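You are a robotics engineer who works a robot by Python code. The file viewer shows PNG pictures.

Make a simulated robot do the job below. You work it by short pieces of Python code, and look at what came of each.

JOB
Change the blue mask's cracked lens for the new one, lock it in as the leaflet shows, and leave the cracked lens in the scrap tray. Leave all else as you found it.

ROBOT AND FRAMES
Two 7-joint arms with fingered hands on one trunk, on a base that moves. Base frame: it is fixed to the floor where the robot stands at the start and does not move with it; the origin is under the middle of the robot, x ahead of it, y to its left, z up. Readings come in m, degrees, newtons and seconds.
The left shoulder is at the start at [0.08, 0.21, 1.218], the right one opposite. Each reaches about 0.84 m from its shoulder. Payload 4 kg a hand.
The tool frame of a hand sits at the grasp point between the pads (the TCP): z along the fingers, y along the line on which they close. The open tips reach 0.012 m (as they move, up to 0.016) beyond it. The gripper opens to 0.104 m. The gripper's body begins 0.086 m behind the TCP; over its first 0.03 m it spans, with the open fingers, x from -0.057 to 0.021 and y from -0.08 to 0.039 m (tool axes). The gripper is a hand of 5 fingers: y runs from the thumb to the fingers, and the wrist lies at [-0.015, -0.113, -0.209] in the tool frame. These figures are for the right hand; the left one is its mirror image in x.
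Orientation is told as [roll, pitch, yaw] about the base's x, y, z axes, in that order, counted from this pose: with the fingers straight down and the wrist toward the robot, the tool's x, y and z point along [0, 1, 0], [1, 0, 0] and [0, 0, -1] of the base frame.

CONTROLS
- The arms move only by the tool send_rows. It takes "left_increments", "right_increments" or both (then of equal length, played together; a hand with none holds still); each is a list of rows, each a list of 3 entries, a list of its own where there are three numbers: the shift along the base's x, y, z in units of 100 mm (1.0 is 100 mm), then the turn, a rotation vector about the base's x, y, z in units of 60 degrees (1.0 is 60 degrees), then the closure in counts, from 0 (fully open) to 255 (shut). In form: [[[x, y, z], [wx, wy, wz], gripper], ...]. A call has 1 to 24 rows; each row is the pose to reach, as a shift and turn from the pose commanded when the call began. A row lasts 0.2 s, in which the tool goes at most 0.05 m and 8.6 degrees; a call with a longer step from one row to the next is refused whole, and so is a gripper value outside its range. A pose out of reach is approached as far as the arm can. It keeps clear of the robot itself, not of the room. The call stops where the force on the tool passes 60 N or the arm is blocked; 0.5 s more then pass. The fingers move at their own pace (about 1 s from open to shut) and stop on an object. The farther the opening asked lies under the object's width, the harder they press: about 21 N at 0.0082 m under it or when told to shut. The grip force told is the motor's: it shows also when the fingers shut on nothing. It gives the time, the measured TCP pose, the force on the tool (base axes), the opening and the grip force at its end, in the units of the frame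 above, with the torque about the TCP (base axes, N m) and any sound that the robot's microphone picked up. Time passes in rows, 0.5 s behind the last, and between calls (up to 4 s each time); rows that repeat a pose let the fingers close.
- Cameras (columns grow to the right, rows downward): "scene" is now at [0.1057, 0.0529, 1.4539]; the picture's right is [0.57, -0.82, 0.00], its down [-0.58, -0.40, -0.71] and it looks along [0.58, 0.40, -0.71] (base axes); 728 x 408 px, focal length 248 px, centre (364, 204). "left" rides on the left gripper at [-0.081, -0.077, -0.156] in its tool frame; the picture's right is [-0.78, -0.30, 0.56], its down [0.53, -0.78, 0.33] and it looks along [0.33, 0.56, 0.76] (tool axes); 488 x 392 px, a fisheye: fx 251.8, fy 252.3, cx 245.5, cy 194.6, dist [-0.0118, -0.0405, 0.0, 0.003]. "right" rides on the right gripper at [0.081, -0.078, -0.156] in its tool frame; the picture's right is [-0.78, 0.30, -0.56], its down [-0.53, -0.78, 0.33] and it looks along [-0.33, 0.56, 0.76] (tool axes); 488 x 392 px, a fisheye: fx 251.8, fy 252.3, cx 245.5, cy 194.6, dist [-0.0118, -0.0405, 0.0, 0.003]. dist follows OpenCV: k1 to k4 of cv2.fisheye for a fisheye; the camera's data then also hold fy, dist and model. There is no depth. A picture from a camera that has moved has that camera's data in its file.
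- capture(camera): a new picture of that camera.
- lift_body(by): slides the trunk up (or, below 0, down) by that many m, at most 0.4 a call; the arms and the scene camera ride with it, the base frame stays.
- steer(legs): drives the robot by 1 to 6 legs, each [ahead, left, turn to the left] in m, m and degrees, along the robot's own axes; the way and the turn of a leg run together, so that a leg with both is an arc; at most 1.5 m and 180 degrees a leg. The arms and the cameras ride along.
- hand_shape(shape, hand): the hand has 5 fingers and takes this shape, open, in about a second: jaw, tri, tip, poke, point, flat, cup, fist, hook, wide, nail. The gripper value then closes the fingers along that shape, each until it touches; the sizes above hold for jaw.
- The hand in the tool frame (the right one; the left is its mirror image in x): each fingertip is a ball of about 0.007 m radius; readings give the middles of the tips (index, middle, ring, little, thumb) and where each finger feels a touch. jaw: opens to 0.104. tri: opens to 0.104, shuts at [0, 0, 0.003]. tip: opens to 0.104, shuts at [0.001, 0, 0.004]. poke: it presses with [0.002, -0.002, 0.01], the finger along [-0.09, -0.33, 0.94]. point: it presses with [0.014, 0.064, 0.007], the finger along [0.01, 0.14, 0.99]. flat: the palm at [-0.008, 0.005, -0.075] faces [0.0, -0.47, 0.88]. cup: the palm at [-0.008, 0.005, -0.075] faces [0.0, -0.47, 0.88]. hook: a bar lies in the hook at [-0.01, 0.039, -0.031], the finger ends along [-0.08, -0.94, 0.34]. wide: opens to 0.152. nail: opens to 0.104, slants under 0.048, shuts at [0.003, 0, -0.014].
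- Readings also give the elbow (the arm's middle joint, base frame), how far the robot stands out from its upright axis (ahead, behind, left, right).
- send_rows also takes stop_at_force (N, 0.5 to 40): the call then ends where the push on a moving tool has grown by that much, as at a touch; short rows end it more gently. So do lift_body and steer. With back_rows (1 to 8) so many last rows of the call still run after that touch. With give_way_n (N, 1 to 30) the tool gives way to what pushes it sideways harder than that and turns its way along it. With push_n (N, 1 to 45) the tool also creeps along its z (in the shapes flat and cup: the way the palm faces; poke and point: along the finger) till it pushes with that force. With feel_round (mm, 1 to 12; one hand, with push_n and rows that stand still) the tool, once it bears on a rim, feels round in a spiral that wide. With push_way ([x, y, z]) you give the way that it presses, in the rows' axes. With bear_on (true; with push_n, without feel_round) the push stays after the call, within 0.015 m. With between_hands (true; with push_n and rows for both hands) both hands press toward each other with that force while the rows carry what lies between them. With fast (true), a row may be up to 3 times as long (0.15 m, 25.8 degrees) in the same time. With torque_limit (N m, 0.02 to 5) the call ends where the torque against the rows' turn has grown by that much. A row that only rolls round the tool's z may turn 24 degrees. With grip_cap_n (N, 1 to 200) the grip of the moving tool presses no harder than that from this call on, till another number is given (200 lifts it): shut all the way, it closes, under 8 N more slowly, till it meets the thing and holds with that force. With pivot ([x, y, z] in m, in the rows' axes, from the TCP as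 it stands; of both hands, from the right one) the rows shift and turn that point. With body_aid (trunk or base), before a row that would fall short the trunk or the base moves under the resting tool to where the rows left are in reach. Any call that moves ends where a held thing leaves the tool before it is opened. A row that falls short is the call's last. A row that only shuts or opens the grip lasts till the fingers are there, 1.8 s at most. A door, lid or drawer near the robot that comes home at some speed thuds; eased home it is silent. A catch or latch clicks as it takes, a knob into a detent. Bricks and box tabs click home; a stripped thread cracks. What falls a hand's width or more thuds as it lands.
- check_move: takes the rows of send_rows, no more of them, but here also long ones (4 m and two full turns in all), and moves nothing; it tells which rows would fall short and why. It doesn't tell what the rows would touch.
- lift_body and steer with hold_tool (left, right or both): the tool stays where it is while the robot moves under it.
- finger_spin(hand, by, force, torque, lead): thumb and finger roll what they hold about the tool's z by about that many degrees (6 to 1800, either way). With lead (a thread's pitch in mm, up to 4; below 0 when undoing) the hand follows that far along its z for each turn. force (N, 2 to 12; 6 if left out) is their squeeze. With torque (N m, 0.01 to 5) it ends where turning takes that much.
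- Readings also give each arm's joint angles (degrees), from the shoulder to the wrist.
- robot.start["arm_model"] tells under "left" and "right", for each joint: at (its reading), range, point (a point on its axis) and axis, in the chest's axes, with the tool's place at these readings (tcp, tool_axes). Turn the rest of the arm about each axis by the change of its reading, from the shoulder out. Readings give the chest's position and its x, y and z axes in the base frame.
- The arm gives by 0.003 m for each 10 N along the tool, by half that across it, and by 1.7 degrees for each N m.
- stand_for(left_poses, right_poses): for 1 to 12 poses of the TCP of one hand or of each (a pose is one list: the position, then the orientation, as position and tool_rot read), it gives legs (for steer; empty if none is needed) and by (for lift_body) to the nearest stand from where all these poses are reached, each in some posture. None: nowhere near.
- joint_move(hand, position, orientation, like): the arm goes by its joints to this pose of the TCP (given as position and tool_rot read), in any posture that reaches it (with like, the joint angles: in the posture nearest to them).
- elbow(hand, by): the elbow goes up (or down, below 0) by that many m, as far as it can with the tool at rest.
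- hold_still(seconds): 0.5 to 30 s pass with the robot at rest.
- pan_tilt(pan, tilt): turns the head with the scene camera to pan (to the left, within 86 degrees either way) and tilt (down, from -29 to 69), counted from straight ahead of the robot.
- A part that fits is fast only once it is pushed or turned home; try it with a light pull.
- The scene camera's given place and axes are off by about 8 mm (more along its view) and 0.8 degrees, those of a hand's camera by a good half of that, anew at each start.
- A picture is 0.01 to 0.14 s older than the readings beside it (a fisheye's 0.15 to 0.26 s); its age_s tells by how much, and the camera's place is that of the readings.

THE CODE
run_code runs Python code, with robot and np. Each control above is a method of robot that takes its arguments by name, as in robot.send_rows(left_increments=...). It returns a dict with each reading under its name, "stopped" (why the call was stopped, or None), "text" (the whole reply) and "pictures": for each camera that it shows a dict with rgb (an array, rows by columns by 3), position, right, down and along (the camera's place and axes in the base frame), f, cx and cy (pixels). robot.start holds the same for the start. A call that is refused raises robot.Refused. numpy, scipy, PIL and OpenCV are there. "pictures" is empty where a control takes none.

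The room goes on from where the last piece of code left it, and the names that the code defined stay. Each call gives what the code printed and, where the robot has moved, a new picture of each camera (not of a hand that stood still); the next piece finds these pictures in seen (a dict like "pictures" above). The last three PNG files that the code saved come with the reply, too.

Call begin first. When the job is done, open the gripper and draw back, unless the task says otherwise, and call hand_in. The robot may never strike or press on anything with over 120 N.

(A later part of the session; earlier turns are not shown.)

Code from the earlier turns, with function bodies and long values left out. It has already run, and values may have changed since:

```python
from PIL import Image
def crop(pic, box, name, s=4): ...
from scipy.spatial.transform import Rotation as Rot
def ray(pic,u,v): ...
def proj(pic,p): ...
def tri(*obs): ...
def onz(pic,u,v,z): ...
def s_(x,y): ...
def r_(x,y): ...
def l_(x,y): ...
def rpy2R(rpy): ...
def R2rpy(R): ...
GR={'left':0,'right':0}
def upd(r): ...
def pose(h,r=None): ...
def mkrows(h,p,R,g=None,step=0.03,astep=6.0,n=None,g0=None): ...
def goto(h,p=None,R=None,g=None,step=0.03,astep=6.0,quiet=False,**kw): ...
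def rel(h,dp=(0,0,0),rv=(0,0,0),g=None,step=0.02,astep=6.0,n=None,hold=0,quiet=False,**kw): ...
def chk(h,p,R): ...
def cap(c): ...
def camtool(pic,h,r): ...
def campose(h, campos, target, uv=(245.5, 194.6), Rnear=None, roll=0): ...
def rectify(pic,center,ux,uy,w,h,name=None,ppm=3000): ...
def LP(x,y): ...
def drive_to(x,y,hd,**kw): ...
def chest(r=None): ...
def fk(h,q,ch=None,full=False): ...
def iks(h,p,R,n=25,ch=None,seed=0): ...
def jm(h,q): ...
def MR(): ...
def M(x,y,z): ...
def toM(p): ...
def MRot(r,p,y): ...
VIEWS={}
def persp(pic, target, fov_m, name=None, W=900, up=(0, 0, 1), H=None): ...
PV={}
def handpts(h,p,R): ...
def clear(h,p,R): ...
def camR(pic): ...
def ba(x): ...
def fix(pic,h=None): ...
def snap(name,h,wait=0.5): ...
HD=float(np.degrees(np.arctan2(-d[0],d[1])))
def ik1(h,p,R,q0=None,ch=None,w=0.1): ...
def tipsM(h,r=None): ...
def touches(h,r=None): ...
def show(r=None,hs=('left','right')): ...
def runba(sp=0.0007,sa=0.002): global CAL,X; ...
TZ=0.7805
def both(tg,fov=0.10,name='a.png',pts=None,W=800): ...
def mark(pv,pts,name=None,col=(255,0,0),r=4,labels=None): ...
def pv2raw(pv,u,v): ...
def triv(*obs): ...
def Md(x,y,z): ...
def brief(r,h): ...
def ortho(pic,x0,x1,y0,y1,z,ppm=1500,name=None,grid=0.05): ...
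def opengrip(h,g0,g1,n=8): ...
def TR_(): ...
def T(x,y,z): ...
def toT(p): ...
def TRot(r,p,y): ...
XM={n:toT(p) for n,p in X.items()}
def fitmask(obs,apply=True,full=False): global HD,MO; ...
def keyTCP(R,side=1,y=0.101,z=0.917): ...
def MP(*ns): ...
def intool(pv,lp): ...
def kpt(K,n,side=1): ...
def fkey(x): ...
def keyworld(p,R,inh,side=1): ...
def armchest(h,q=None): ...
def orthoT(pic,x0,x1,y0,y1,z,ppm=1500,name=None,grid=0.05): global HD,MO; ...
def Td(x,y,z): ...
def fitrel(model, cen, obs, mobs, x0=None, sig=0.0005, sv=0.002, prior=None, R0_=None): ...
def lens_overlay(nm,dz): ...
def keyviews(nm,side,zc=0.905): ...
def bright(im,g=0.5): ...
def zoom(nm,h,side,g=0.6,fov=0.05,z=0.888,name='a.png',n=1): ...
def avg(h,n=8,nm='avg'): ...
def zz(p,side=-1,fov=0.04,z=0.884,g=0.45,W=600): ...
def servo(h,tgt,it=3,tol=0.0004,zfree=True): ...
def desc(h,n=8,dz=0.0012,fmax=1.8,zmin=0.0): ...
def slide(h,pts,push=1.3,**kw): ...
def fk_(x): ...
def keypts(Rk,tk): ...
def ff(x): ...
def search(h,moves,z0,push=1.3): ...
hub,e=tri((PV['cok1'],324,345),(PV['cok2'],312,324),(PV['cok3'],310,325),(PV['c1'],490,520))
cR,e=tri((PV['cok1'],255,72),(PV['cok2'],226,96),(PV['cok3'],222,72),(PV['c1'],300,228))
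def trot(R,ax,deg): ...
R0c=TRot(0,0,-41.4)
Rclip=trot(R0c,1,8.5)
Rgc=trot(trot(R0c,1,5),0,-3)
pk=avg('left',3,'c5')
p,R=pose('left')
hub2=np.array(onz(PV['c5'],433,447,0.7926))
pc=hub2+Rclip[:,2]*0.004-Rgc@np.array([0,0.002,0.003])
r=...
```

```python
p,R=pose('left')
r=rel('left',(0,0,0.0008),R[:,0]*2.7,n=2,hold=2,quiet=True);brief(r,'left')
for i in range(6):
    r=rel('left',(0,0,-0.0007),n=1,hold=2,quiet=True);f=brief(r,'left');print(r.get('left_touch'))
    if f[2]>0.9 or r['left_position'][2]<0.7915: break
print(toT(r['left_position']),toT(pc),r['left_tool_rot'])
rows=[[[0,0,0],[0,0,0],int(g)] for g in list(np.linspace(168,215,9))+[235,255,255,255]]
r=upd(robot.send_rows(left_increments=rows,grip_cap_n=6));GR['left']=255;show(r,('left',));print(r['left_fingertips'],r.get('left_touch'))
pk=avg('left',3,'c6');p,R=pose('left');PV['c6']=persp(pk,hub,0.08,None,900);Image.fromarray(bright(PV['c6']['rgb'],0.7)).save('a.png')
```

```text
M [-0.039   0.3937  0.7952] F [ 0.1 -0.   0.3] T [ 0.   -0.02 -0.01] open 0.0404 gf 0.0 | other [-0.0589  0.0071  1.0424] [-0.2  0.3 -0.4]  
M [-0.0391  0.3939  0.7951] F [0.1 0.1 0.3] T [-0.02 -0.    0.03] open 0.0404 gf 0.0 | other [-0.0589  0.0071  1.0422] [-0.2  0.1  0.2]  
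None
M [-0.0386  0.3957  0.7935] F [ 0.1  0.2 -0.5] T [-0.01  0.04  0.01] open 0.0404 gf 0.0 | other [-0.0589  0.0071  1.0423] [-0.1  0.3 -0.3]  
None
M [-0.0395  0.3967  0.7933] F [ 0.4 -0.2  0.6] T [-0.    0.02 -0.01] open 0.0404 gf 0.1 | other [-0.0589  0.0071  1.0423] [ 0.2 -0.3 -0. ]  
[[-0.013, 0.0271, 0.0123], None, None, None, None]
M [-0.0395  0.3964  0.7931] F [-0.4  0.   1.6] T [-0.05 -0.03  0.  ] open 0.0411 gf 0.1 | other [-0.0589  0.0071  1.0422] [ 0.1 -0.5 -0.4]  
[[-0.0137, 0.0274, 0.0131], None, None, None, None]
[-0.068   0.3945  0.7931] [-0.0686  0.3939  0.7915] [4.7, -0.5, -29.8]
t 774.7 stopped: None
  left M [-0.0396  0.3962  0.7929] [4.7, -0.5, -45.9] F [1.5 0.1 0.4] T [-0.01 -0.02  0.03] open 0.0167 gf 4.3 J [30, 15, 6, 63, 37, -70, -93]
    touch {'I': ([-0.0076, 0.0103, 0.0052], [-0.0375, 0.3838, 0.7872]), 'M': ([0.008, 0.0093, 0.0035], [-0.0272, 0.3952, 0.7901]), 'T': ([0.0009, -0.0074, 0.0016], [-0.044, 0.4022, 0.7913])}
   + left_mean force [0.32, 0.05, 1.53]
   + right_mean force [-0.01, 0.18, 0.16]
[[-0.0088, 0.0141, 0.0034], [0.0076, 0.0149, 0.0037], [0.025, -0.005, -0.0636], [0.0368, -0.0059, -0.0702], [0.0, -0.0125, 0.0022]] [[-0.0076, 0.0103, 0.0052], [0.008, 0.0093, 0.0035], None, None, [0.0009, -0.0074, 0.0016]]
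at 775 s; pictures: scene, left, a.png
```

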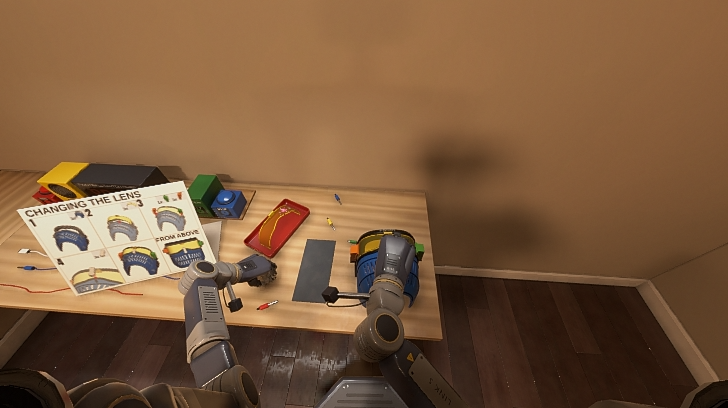

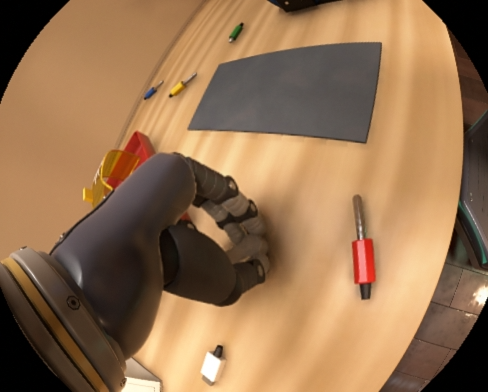

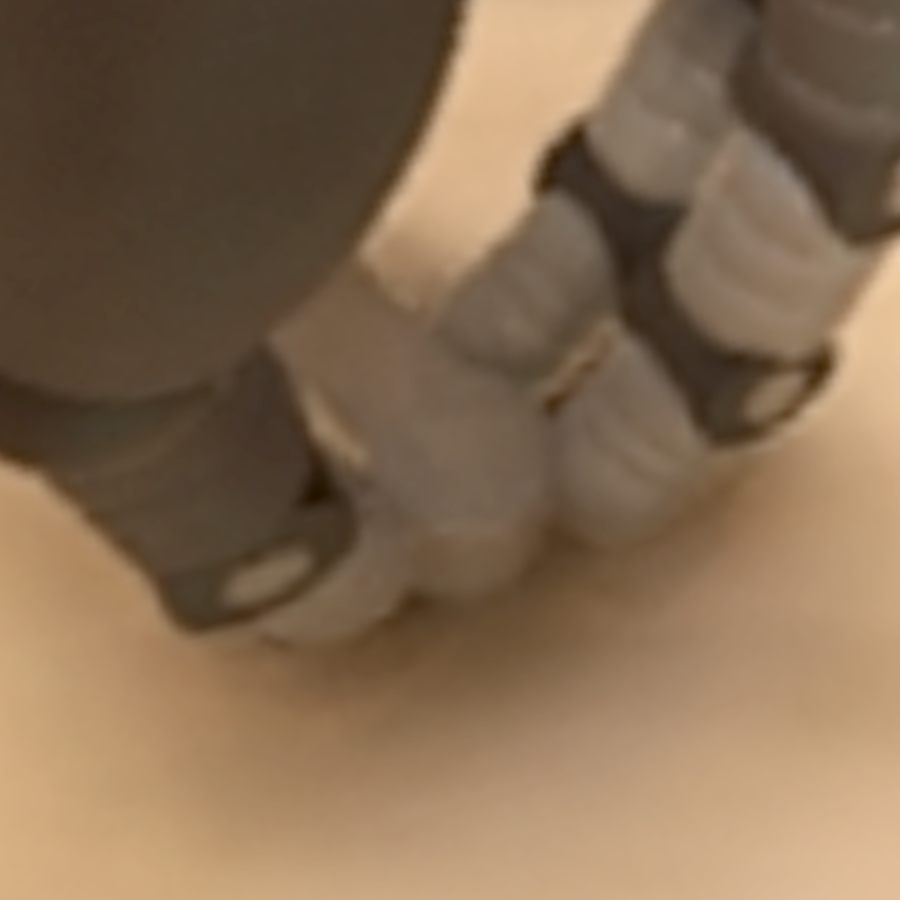

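```python
r=rel('left',(0,0,0),n=1,hold=3,quiet=True,grip_cap_n=7)
r=rel('left',(0,0,0.02),step=0.003,hold=2,quiet=True);show(r,('left',));print(r['left_fingertips'],r.get('left_touch'))
pk=avg('left',4,'c7');p,R=pose('left');PV['c7']=persp(pk,p,0.08,None,900);Image.fromarray(bright(PV['c7']['rgb'],0.7)).save('a.png')
```

```text
t 778.0 stopped: None
  left M [-0.0398  0.3957  0.8124] [4.8, -0.3, -45.9] F [-0.1 -0.2 -0.1] T [0.   0.   0.01] open 0.0164 gf 5.1 J [30, 14, 6, 67, 36, -73, -91]
    touch {'I': ([-0.0059, 0.0104, 0.0043], [-0.0365, 0.3844, 0.8077]), 'M': ([0.0077, 0.0093, 0.0036], [-0.0276, 0.3946, 0.8095]), 'T': ([-0.0014, -0.0057, 0.0019], [-0.0447, 0.3989, 0.8104])}
   + left_mean force [-0.33, -0.13, -0.07]
   + right_mean force [-0.26, 0.16, 0.21]
[[-0.0091, 0.0138, 0.0039], [0.0085, 0.0147, 0.0039], [0.0254, -0.0054, -0.0628], [0.0363, -0.006, -0.0691], [-0.0013, -0.0119, 0.002]] [[-0.0059, 0.0104, 0.0043], [0.0077, 0.0093, 0.0036], None, None, [-0.0014, -0.0057, 0.0019]]
at 779 s; pictures: scene, left, a.png
```

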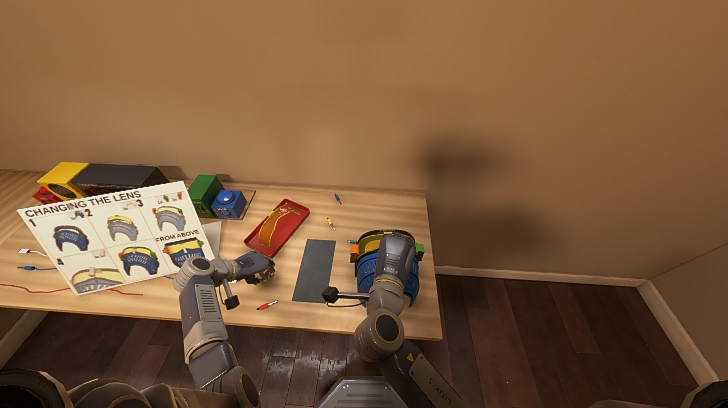

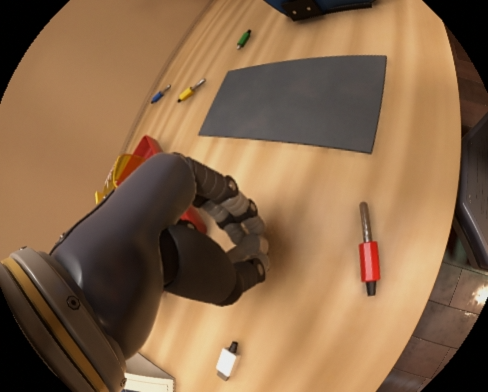

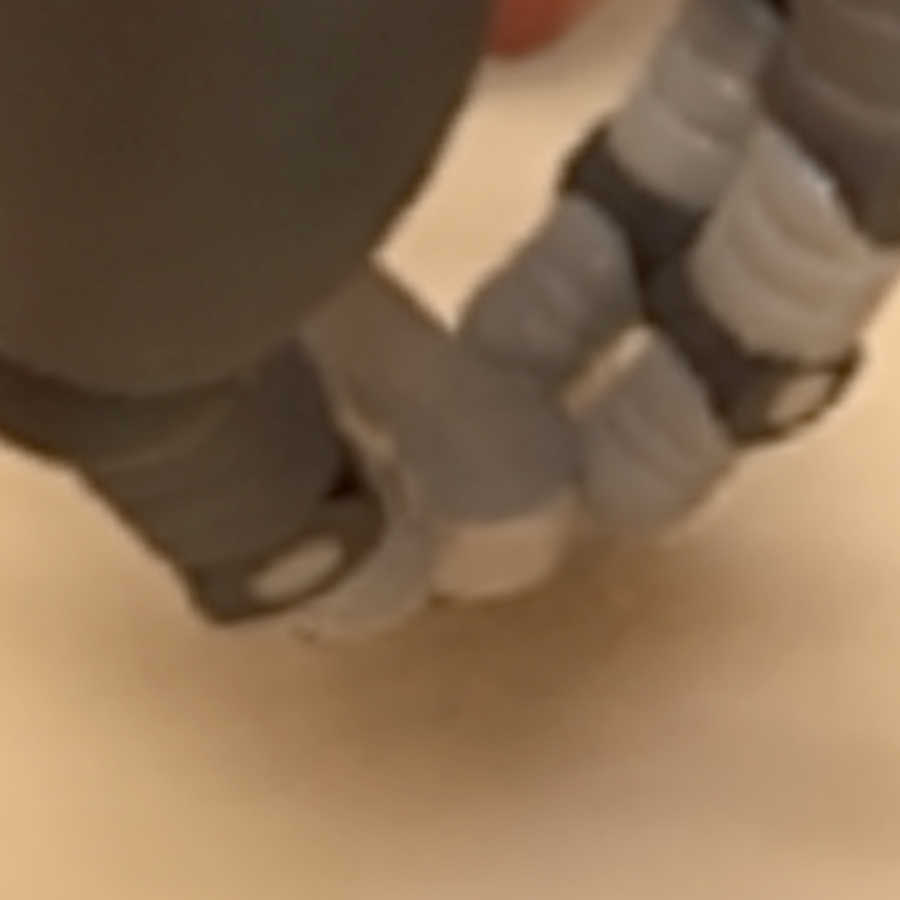

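```python
pegM=M(-0.035,0,0.981)
for cp,uv in (((-0.15,-0.05,1.015),(130,215)),((-0.14,-0.08,1.015),(140,215)),((-0.16,-0.03,1.02),(110,215)),((-0.11,-0.12,1.01),(140,215))):
  for roll in(0,-15,15):
    p_,R_=campose('right',M(*cp),pegM,uv,MRot(0,-55,10),roll)
    print(cp,roll,toM(p_),np.round(R2rpy(R_)-[0,0,HD]),ik1('right',p_,R_),clear('right',p_,R_))
```

```text
(-0.15, -0.05, 1.015) 0 [ 0.0414 -0.0605  0.99  ] [  7. -57.  17.] ('err 0.00 margin 61', [-25.0, -5.0, 27.0, 83.0, -58.0, 29.0, 62.0], [0.26, 0.0, 1.05]) mask 0.000 minz 0.939
(-0.15, -0.05, 1.015) -15 [ 0.0433 -0.0506  1.0108] [-19. -55.  42.] ('err 0.00 margin 60', [-27.0, -4.0, 29.0, 87.0, -70.0, 32.0, 61.0], [0.27, 0.01, 1.05]) mask 0.000 minz 0.960
(-0.15, -0.05, 1.015) 15 [ 0.0369 -0.0651  0.9679] [ 30. -52.  -7.] ('err 0.00 margin 60', [-22.0, -6.0, 22.0, 80.0, -44.0, 27.0, 62.0], [0.26, 0.0, 1.05]) mask 0.000 minz 0.919
(-0.14, -0.08, 1.015) 0 [ 0.0463 -0.0394  0.9835] [ 13. -56.  26.] ('err 0.00 margin 64', [-4.0, 4.0, 15.0, 74.0, -76.0, 51.0, 79.0], [0.3, 0.03, 1.04]) mask 0.000 minz 0.933
(-0.14, -0.08, 1.015) -15 [ 0.0468 -0.0316  1.0033] [-13. -56.  51.] ('err 0.00 margin 64', [22.0, 5.0, -14.0, 78.0, -79.0, 51.0, 71.0], [0.31, 0.02, 1.04]) mask 0.000 minz 0.953
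(-0.14, -0.08, 1.015) 15 [ 0.0424 -0.0431  0.9628] [ 36. -50.   4.] ('err 0.00 margin 68', [-9.0, 3.0, 19.0, 71.0, -71.0, 47.0, 86.0], [0.3, 0.03, 1.04]) mask 0.000 minz 0.916
(-0.16, -0.03, 1.02) 0 [ 0.0245 -0.085   1.0027] [ -0. -58.   9.] ('err 0.00 margin 54', [-4.0, -12.0, 1.0, 91.0, -27.0, 18.0, 27.0], [0.23, 0.0, 1.05]) mask 0.000 minz 0.951
(-0.16, -0.03, 1.02) -15 [ 0.0286 -0.0722  1.0256] [-26. -56.  35.] ('err 0.00 margin 52', [-16.0, -11.0, 12.0, 95.0, -44.0, 16.0, 32.0], [0.24, -0.01, 1.05]) mask 0.000 minz 0.975
(-0.16, -0.03, 1.02) 15 [ 0.0183 -0.0916  0.9777] [ 24. -54. -16.] ('err 0.00 margin 53', [2.0, -13.0, -4.0, 87.0, -8.0, 19.0, 21.0], [0.22, 0.01, 1.06]) mask 0.000 minz 0.928
(-0.11, -0.12, 1.01) 0 [ 0.0506 -0.0166  0.9804] [ 23. -57.  37.] ('err 0.00 margin 50', [33.0, 21.0, -34.0, 54.0, -62.0, 65.0, 79.0], [0.39, -0.01, 1.06]) mask 0.000 minz 0.929
(-0.11, -0.12, 1.01) -15 [ 0.0493 -0.0108  1.0008] [ -5. -59.  64.] ('err 0.00 margin 43', [20.0, 20.0, -13.0, 58.0, -75.0, 72.0, 72.0], [0.39, 0.01, 1.06]) mask 0.000 minz 0.948
(-0.11, -0.12, 1.01) 15 [ 0.0473 -0.0196  0.9595] [ 45. -50.  17.] ('err 0.00 margin 49', [30.0, 19.0, -29.0, 51.0, -62.0, 63.0, 90.0], [0.38, -0.0, 1.05]) mask 0.000 minz 0.913
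at 779 s; pictures: none, as the robot has not moved
```

```python
p_,R_=campose('right',M(-0.18,-0.055,1.03),pegM,(95,235),MRot(0,-55,5),0)
print(toM(p_),np.round(R2rpy(R_)-[0,0,HD]),ik1('right',p_,R_),clear('right',p_,R_))
print(toM(handpts('right',p_,R_)).round(3))
chk('right',p_+[0,0,0.03],R_)
```

```text
[ 0.0093 -0.0929  1.02  ] [  9. -62.   6.] ('err 0.00 margin 53', [-3.0, -13.0, 7.0, 92.0, -40.0, 28.0, 45.0], [0.22, 0.0, 1.06]) mask 0.000 minz 0.965
[[ 0.038 -0.084  1.071]
 [ 0.044 -0.117  1.071]
 [ 0.03  -0.136  1.076]
 [-0.017 -0.095  0.966]
 [ 0.018 -0.09   1.015]
 [ 0.003 -0.08   1.102]
 [ 0.013 -0.158  1.101]
 [-0.118 -0.101  0.997]
 [-0.099 -0.177  0.991]
 [-0.063 -0.096  1.102]
 [-0.044 -0.171  1.096]
 [-0.17  -0.035  1.023]
 [-0.176 -0.054  1.002]
 [-0.155 -0.052  1.042]
 [-0.223 -0.163  0.965]
 [-0.218 -0.165  1.016]]
every row is in reach
right fingertips at the last pose, as now bent (base frame): [[0.711, 0.196, 1.05], [0.677, 0.162, 1.068], [0.677, 0.144, 1.068], [0.677, 0.13, 1.068], [0.674, 0.178, 1.067]]
at 779 s; pictures: scene
```

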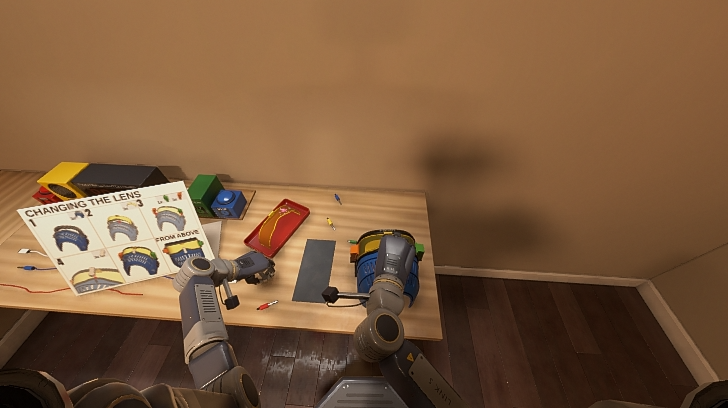

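```python
p_=p_+Md(0,-0.012,0)
r=goto('right',p_+[0,0,0.04],R_,step=0.02,astep=4,quiet=True);show(r,('right',));print(armchest('right'))
r=goto('right',p_,R_,step=0.01,quiet=True,stop_at_force=4);show(r,('right',));print(armchest('right'))
pP=avg('right',8,'peg0')
def zp(p,tg=None,fov=0.05,g=0.6,W=750):
    q=dict(p);q['rgb']=(255*np.clip(p['raw']/255,0,1)**g).astype(np.uint8)
    return persp(q,M(-0.03,0,0.985) if tg is None else tg,fov,None,W)
bP=zp(pP);mark(bP,[pegM],'a.png',r=3)
```

```text
t 781.8 stopped: None
  right M [ 0.0097 -0.1038  1.0594] [9.3, -62.2, 5.9] F [ 0.4 -0.3  0.4] T [-0.02 -0.01 -0.01] open 0.0001 gf 0.1 J [-73, -31, 50, 99, -136, -22, 164]
('elbow', [0.014, -0.366, -0.251], 'wrist', [0.287, -0.246, -0.291])
t 783.8 stopped: None
  right M [ 0.0098 -0.1051  1.0211] [9.3, -62.2, 5.9] F [-0.2  0.5 -0.2] T [ 0.   -0.02 -0.04] open 0.0001 gf 0.0 J [-80, -34, 49, 92, -130, -33, 162]
('elbow', [0.034, -0.386, -0.241], 'wrist', [0.285, -0.247, -0.329])
at 785 s; pictures: scene, right, a.png
```

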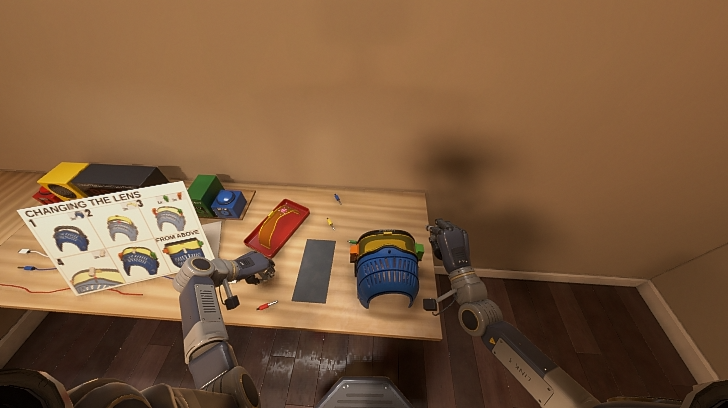

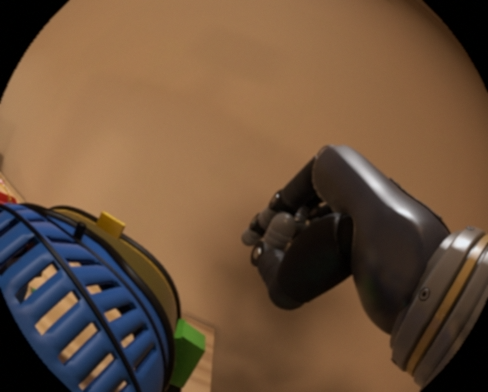

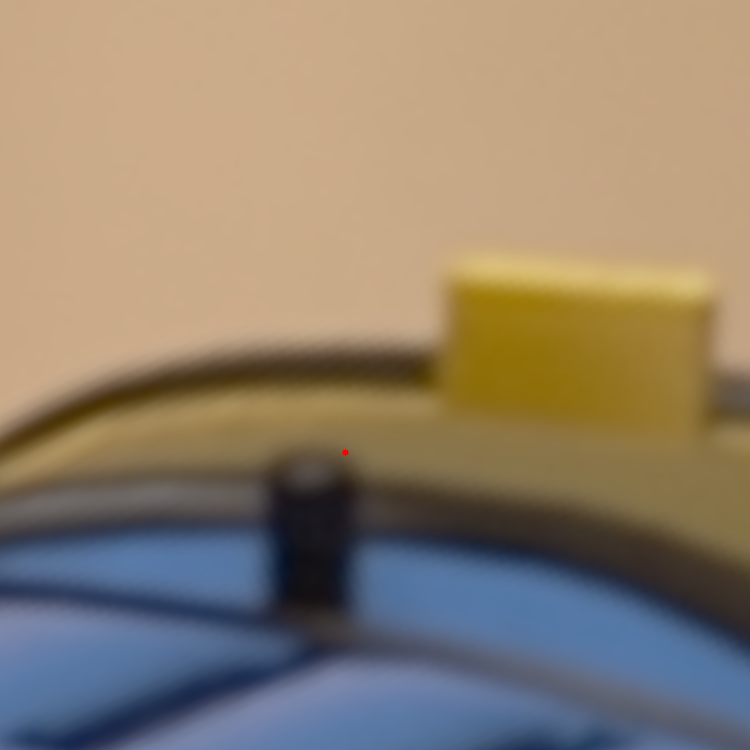

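```python
Rm=trot(MRot(0,0,-90),1,-3.7)
q=None
for pp_,RR in((T(-0.06,0.38,0.95),TRot(0,0,-45)),(M(-0.02,0.2,1.04),MRot(0,0,-70)),(M(-0.036,0.002,1.03),Rm)):
    o=ik1('left',pp_,RR,q);q=o[1];print(o)
r=goto('left',T(-0.06,0.38,0.95),TRot(0,0,-45),step=0.02,quiet=True);show(r,('left',))
r=goto('left',M(-0.02,0.2,1.04),MRot(0,0,-70),step=0.02,astep=4,quiet=True);show(r,('left',));print(armchest('left'))
r=goto('left',M(-0.036,0.06,1.04),Rm,step=0.02,astep=4,quiet=True);show(r,('left',));print(armchest('left'))
pk=avg('right',4,'cl0');p,R=pose('left');PV['cl0']=zp(pk,p,0.08,0.6,900);Image.fromarray(PV['cl0']['rgb']).save('a.png')
```

```text
('err 0.00 margin 28', [65.0, 28.0, -45.0, 83.0, 54.0, -87.0, -64.0], [0.2, 0.56, 1.07])
('err 0.00 margin 40', [52.0, 53.0, -74.0, 93.0, 76.0, -75.0, -39.0], [0.27, 0.66, 1.16])
('err 0.00 margin 47', [16.0, 61.0, -74.0, 75.0, 84.0, -68.0, -39.0], [0.41, 0.58, 1.2])
t 787.7 stopped: None
  left M [-0.0315  0.3837  0.949 ] [-0.1, 0.0, -49.4] F [-0.6 -0.3  0.2] T [-0.01 -0.01 -0.03] open 0.015 gf 4.8 J [29, 22, 5, 84, 35, -98, -74]
    touch {'I': ([-0.006, 0.01, 0.0036], [-0.0295, 0.3722, 0.9454]), 'M': ([0.0065, 0.0089, 0.0039], [-0.0208, 0.3812, 0.9451]), 'T': ([-0.0008, -0.0068, 0.0029], [-0.0365, 0.3884, 0.9461])}
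t 790.5 stopped: None
  left M [-0.0213  0.1972  1.041 ] [-0.2, -0.1, -70.2] F [ 0.4 -0.1 -0.4] T [ 0.01 -0.02  0.  ] open 0.015 gf 5.4 J [10, 29, -5, 94, 40, -106, -57]
    touch {'I': ([-0.0057, 0.0095, 0.0044], [-0.0234, 0.1864, 1.0366]), 'M': ([0.0073, 0.0092, 0.0042], [-0.0113, 0.1911, 1.0368]), 'T': ([-0.0012, -0.0064, 0.0028], [-0.0246, 0.2028, 1.0382])}
('elbow', [0.204, 0.232, -0.271], 'wrist', [0.446, 0.244, -0.093])
t 792.7 stopped: None
  left M [-0.0341  0.0618  1.04  ] [-3.4, 0.2, -89.8] F [ 0.3 -0.2  0.1] T [-0.01 -0.02  0.03] open 0.015 gf 5.2 J [-5, 37, -12, 81, 45, -102, -56]
    touch {'I': ([-0.0053, 0.0096, 0.0037], [-0.0395, 0.0522, 1.0366]), 'M': ([0.0064, 0.0094, 0.0035], [-0.0278, 0.0524, 1.0361]), 'T': ([-0.0015, -0.0068, 0.0025], [-0.0357, 0.0686, 1.0376])}
('elbow', [0.244, 0.198, -0.25], 'wrist', [0.486, 0.111, -0.095])
at 794 s; pictures: scene, left, a.png
```

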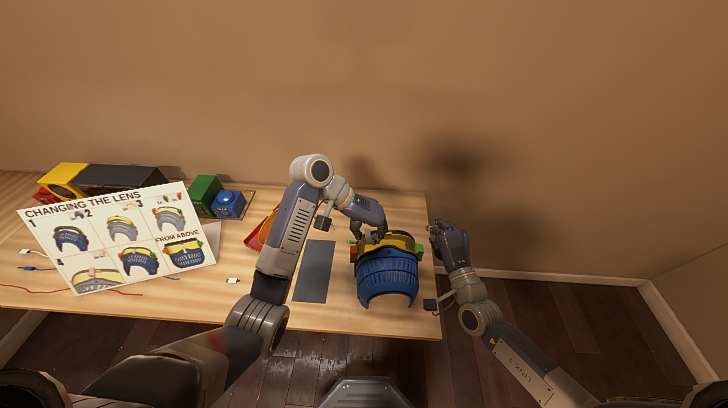

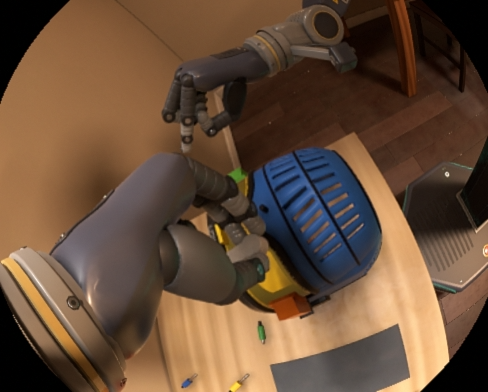

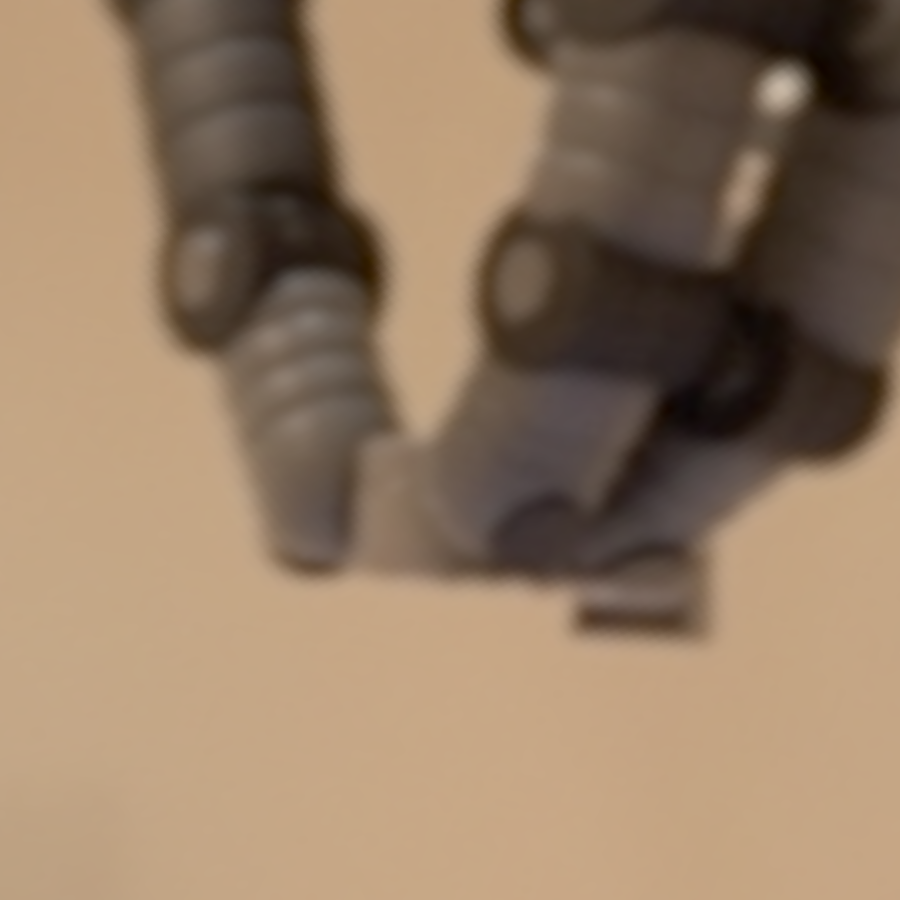

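```python
CV={}
def clview(nm,n=5):
    pk=avg('right',n,nm);p,R=pose('left');PV[nm]=zp(pk,p+[0,0,-0.004],0.06,0.6,750);CV[nm]=(p,R);return PV[nm]['rgb']
i0=clview('cl0')
Rz=lambda d:Rot.from_euler('z',d,degrees=True).as_matrix()
r=goto('left',M(-0.036,0.012,1.035),Rz(28)@Rm,step=0.015,astep=4,quiet=True);show(r,('left',))
i1=clview('cl1')
r=goto('left',M(-0.036,0.002,1.03),Rm,step=0.015,astep=4,quiet=True);show(r,('left',))
i2=clview('cl2')
Image.fromarray(np.hstack([i0,i1])).save('a.png');Image.fromarray(i2).save('b.png')
pk=avg('left',4,'cl2L');p,R=pose('left');PV['cl2L']=zp(pk,p+[0,0,-0.015],0.10,0.8,1000);CV['cl2L']=(p,R);Image.fromarray(PV['cl2L']['rgb']).save('c.png')
```

```text
t 796.5 stopped: None
  left M [-0.0365  0.0128  1.0361] [-3.8, -0.1, -62.2] F [-0.5  0.3  0.6] T [-0.01  0.    0.03] open 0.015 gf 4.9 J [-13, 30, -13, 90, 30, -89, -26]
    touch {'I': ([-0.0061, 0.01, 0.0039], [-0.0375, 0.0009, 1.0326]), 'M': ([0.007, 0.0088, 0.0045], [-0.0265, 0.0081, 1.0312]), 'T': ([-0.0007, -0.0053, 0.0035], [-0.0398, 0.017, 1.0326])}
t 799.2 stopped: None
  left M [-0.0365  0.0003  1.0294] [-4.0, 0.0, -90.0] F [ 0.2  0.1 -0.7] T [ 0.02  0.03 -0.02] open 0.015 gf 4.7 J [-12, 40, -14, 75, 44, -95, -52]
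    touch {'I': ([-0.0057, 0.0094, 0.0044], [-0.0425, -0.0091, 1.0254]), 'M': ([0.007, 0.0096, 0.0037], [-0.0298, -0.0093, 1.0252]), 'T': ([-0.001, -0.0061, 0.0023], [-0.0376, 0.0064, 1.0272])}
at 801 s; pictures: scene, left, a.png, b.png, c.png
```

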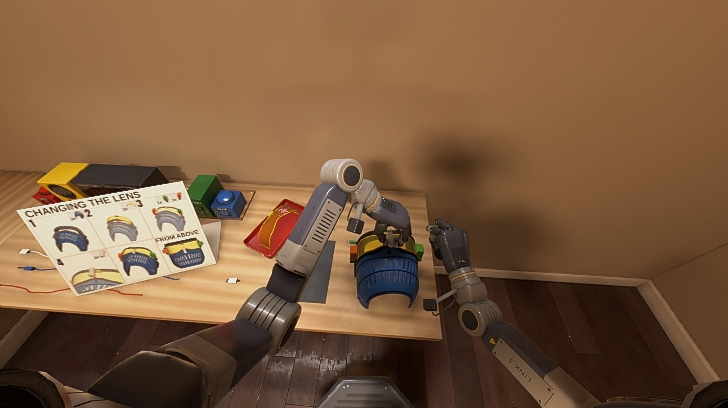

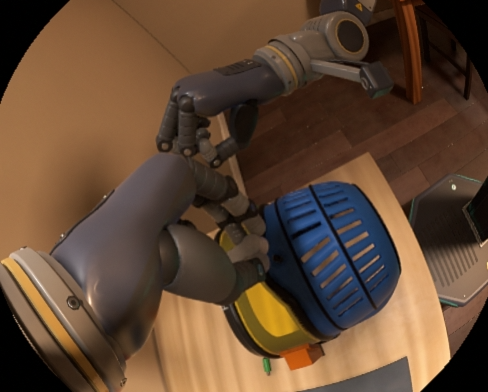

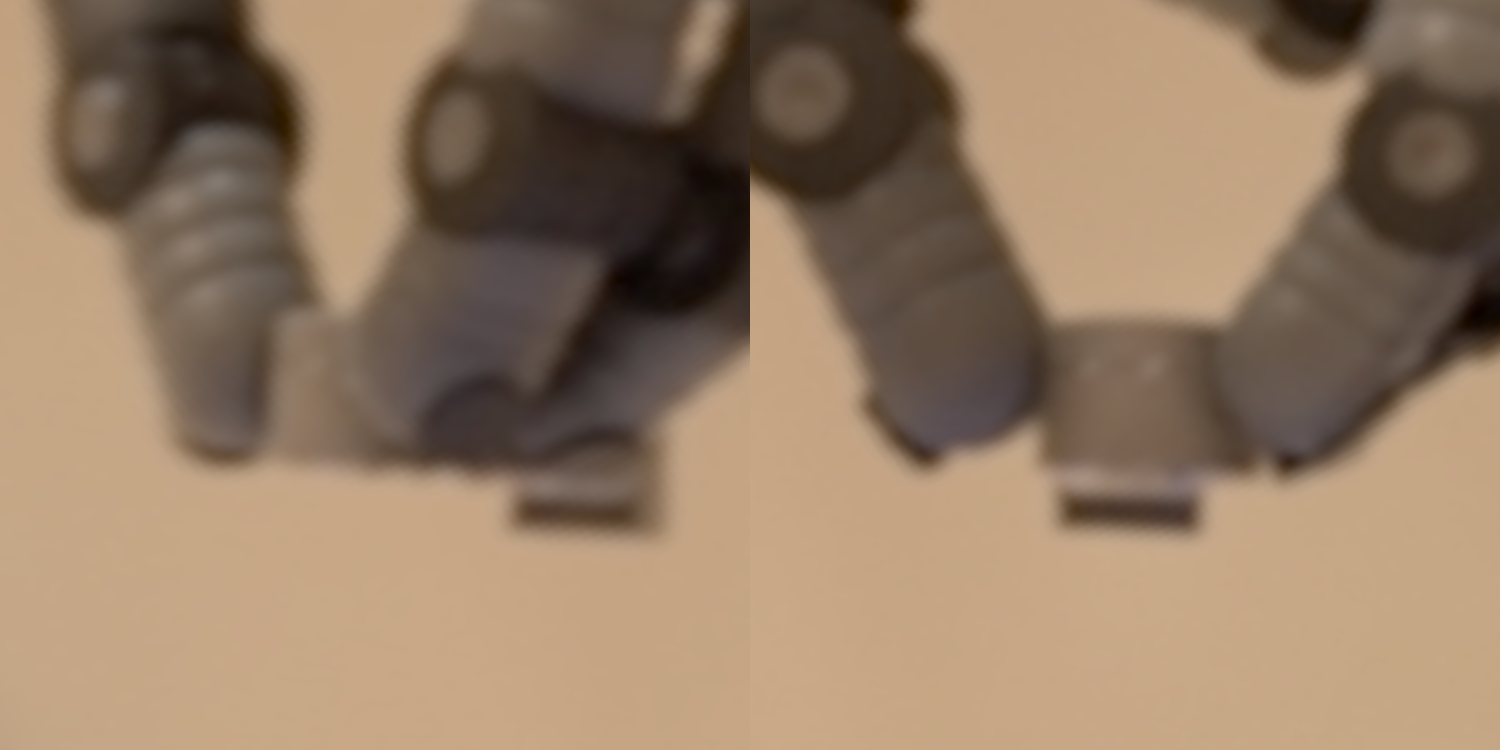

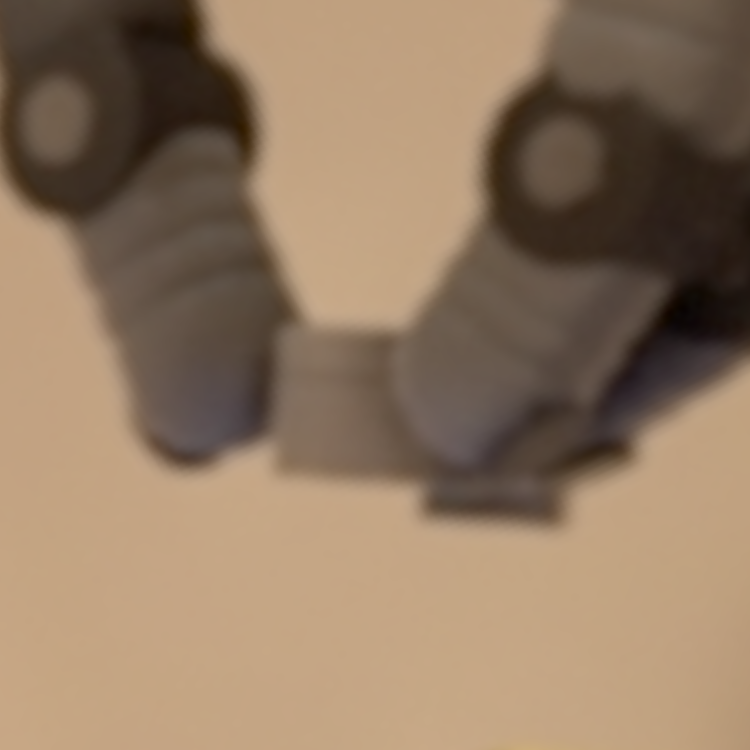

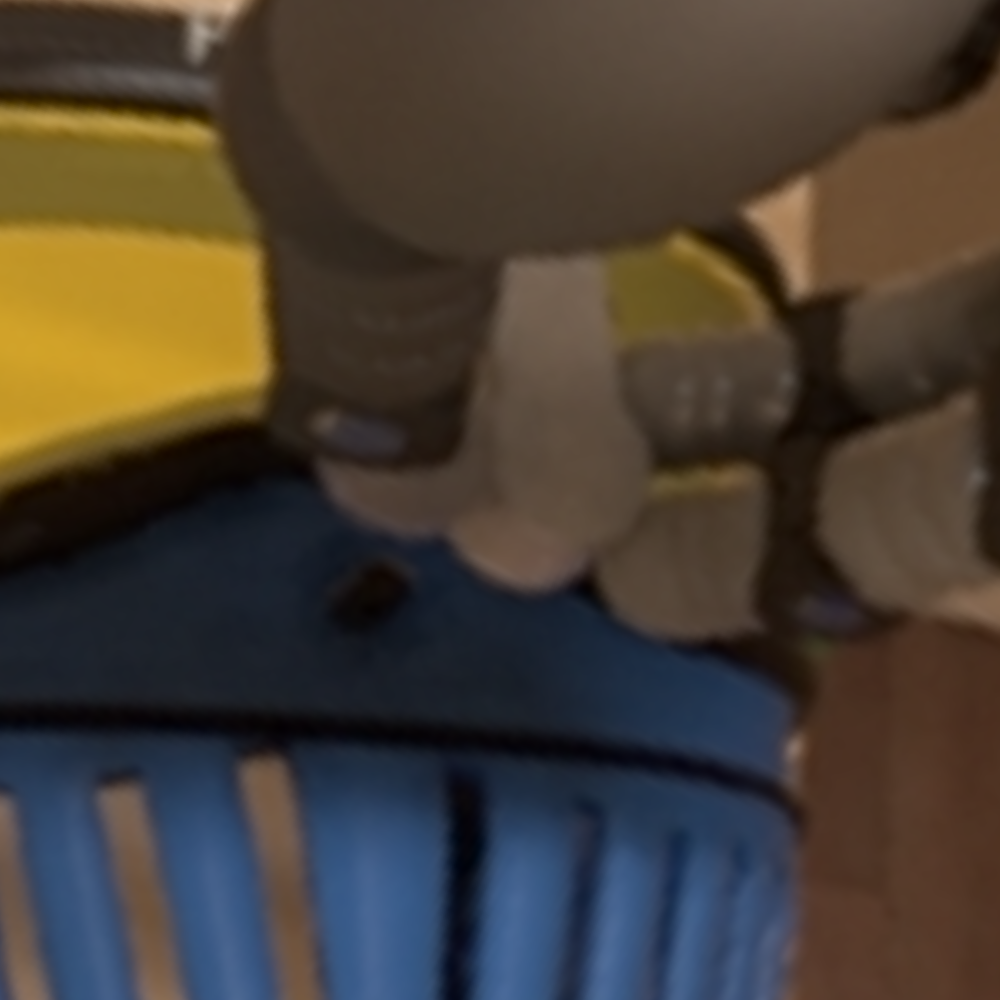

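```python
Rm2=Rot.from_rotvec(MR()@np.radians([-1.5,-3.0,0])).as_matrix()@Rz(-5.0)@Rm
print(R2rpy(Rm2)-[0,0,HD])
r=goto('left',M(-0.07,0.0,1.10),Rm2,step=0.015,astep=4,quiet=True);show(r,('left',))
pk=avg('right',8,'cl3');p,R=pose('left');PV['cl3']=zp(pk,p+[0,0,-0.008],0.06,0.6,900);Image.fromarray(PV['cl3']['rgb']).save('a.png')
```

```text
[ -0.5802011   -1.23221579 -95.03355713]
t 802.8 stopped: None
  left M [-0.0708  0.0025  1.0998] [-0.4, -1.1, -95.0] F [ 1.  -0.5 -0.2] T [0.   0.01 0.02] open 0.015 gf 5.4 J [-12, 42, -14, 87, 47, -105, -47]
    touch {'I': ([-0.0059, 0.0104, 0.0038], [-0.0776, -0.0074, 1.0962]), 'M': ([0.0083, 0.0091, 0.0037], [-0.0633, -0.0073, 1.0962]), 'T': ([-0.0012, -0.0058, 0.0027], [-0.0715, 0.0084, 1.097])}
at 804 s; pictures: scene, left, a.png
```

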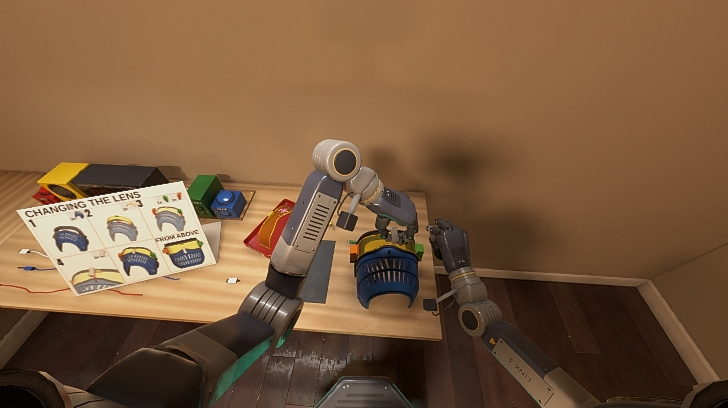

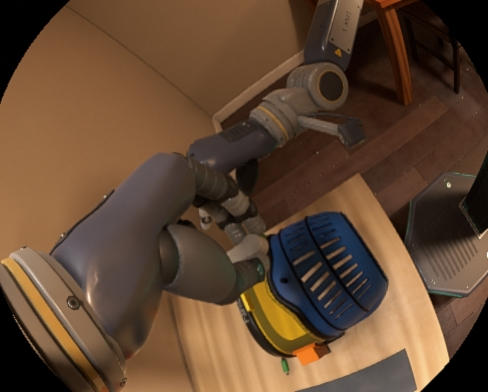

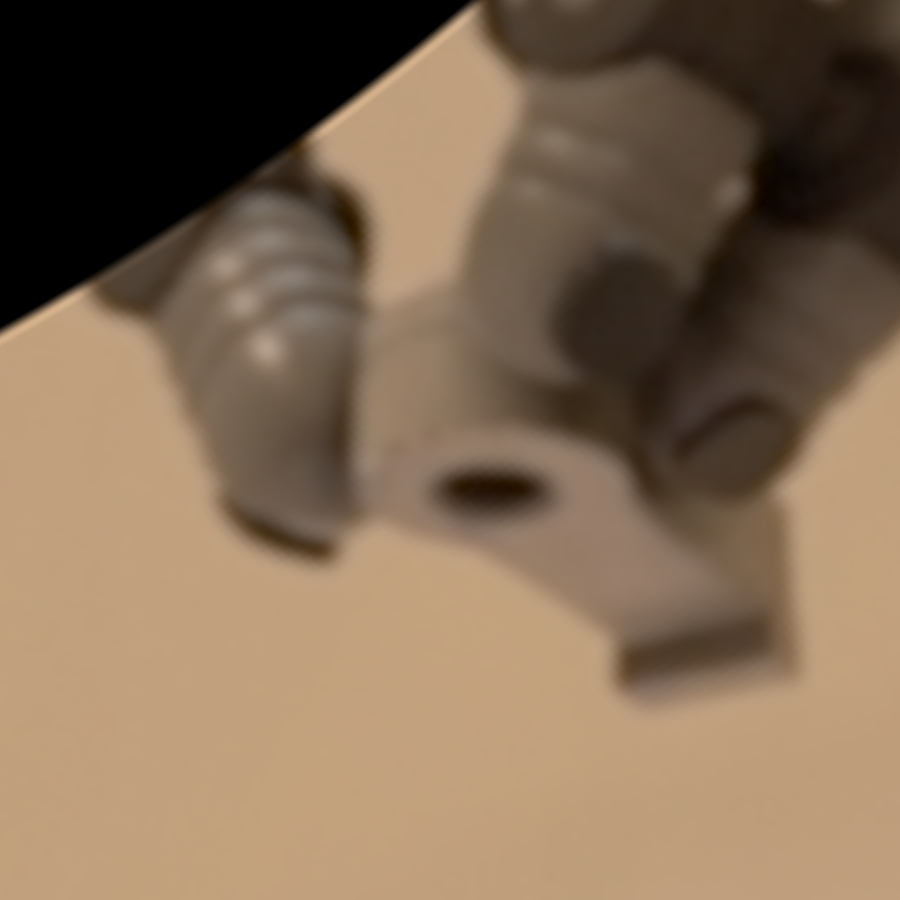

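```python
r=goto('left',M(-0.0365,0.004,1.03),Rm2,step=0.015,quiet=True)
r=goto('left',M(-0.0365,0.004,1.003),Rm2,step=0.006,quiet=True);show(r,('left',))
def upv(p,tg,fov=0.05,g=0.6,W=750):
    q=dict(p);q['rgb']=(255*np.clip(p['raw']/255,0,1)**g).astype(np.uint8)
    c=np.array(p['position']);a=np.array(tg)-c;d=np.linalg.norm(a);a/=d
    rt=np.cross(a,[0,0,1.]);rt/=np.linalg.norm(rt);dn=np.cross(a,rt)
    im=rectify(q,tg,rt,dn,fov+1e-9,fov+1e-9,None,W/fov)
    return dict(position=c,right=rt,down=dn,along=a,f=W/fov*d,cx=im.shape[1]/2,cy=im.shape[0]/2,rgb=im)
def two(nm='a.png',gl=0.5):
    pr=avg('right',5,'cr');pl_=avg('left',5,'cl')
    tg=M(-0.036,0.001,0.985)
    PV['cr']=upv(pr,tg,g=0.6);PV['cl']=upv(pl_,tg,g=gl)
    Image.fromarray(np.hstack([PV['cr']['rgb'],PV['cl']['rgb']])).save(nm)
    print('right dirs',(PV['cr']['right']@MR()).round(2),(PV['cl']['right']@MR()).round(2))
two()
```

```text
t 807.3 stopped: None
  left M [-0.0365  0.0032  1.0045] [-0.6, -1.1, -95.1] F [-0.2 -0.5  0.1] T [ 0.02  0.01 -0.02] open 0.015 gf 4.4 J [-11, 37, -15, 74, 45, -92, -60]
    touch {'I': ([-0.0059, 0.0095, 0.0036], [-0.0432, -0.0058, 1.0011]), 'M': ([0.0073, 0.0091, 0.0042], [-0.0301, -0.0066, 1.0004]), 'T': ([-0.0004, -0.0062, 0.0022], [-0.0364, 0.0093, 1.0022])}
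right dirs [ 0.43 -0.91  0.  ] [-0.76 -0.64  0.  ]
at 809 s; pictures: scene, left, a.png
```

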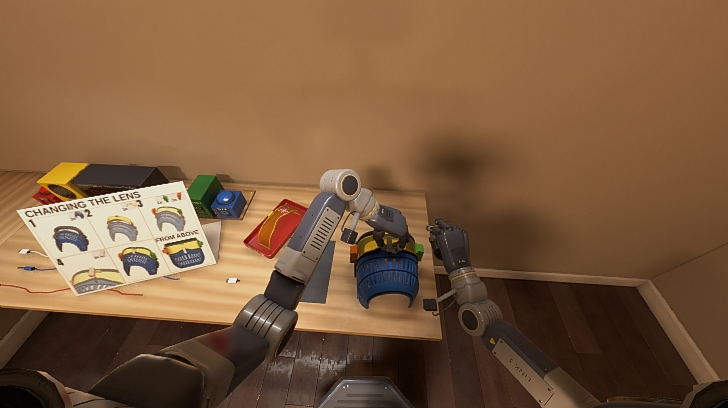

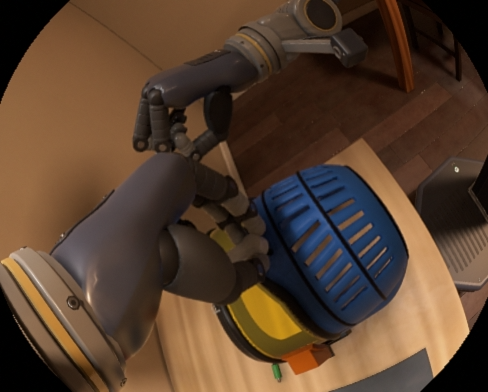

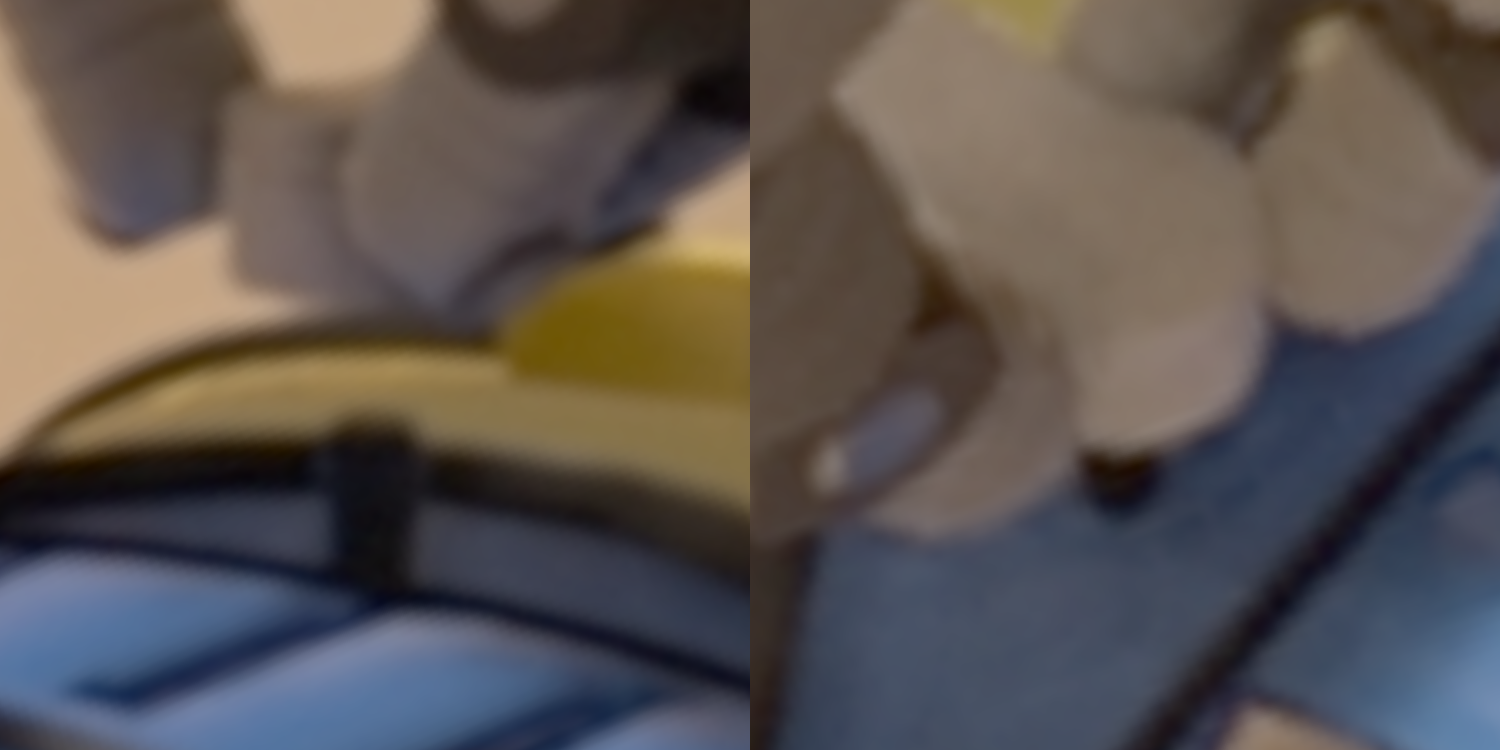

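```python
r=rel('left',Md(0.0004,-0.0006,-0.008),n=5,hold=2,quiet=True);brief(r,'left')
two()
```

```text
M [-0.036   0.0031  0.9948] F [ 0.  -0.1  0.6] T [ 0.03 -0.01  0.  ] open 0.015 gf 4.7 | other [ 0.009  -0.1062  1.0215] [-0.4 -0.1 -0.6]  
right dirs [ 0.43 -0.91  0.  ] [-0.76 -0.65  0.  ]
at 813 s; pictures: scene, left, a.png
```

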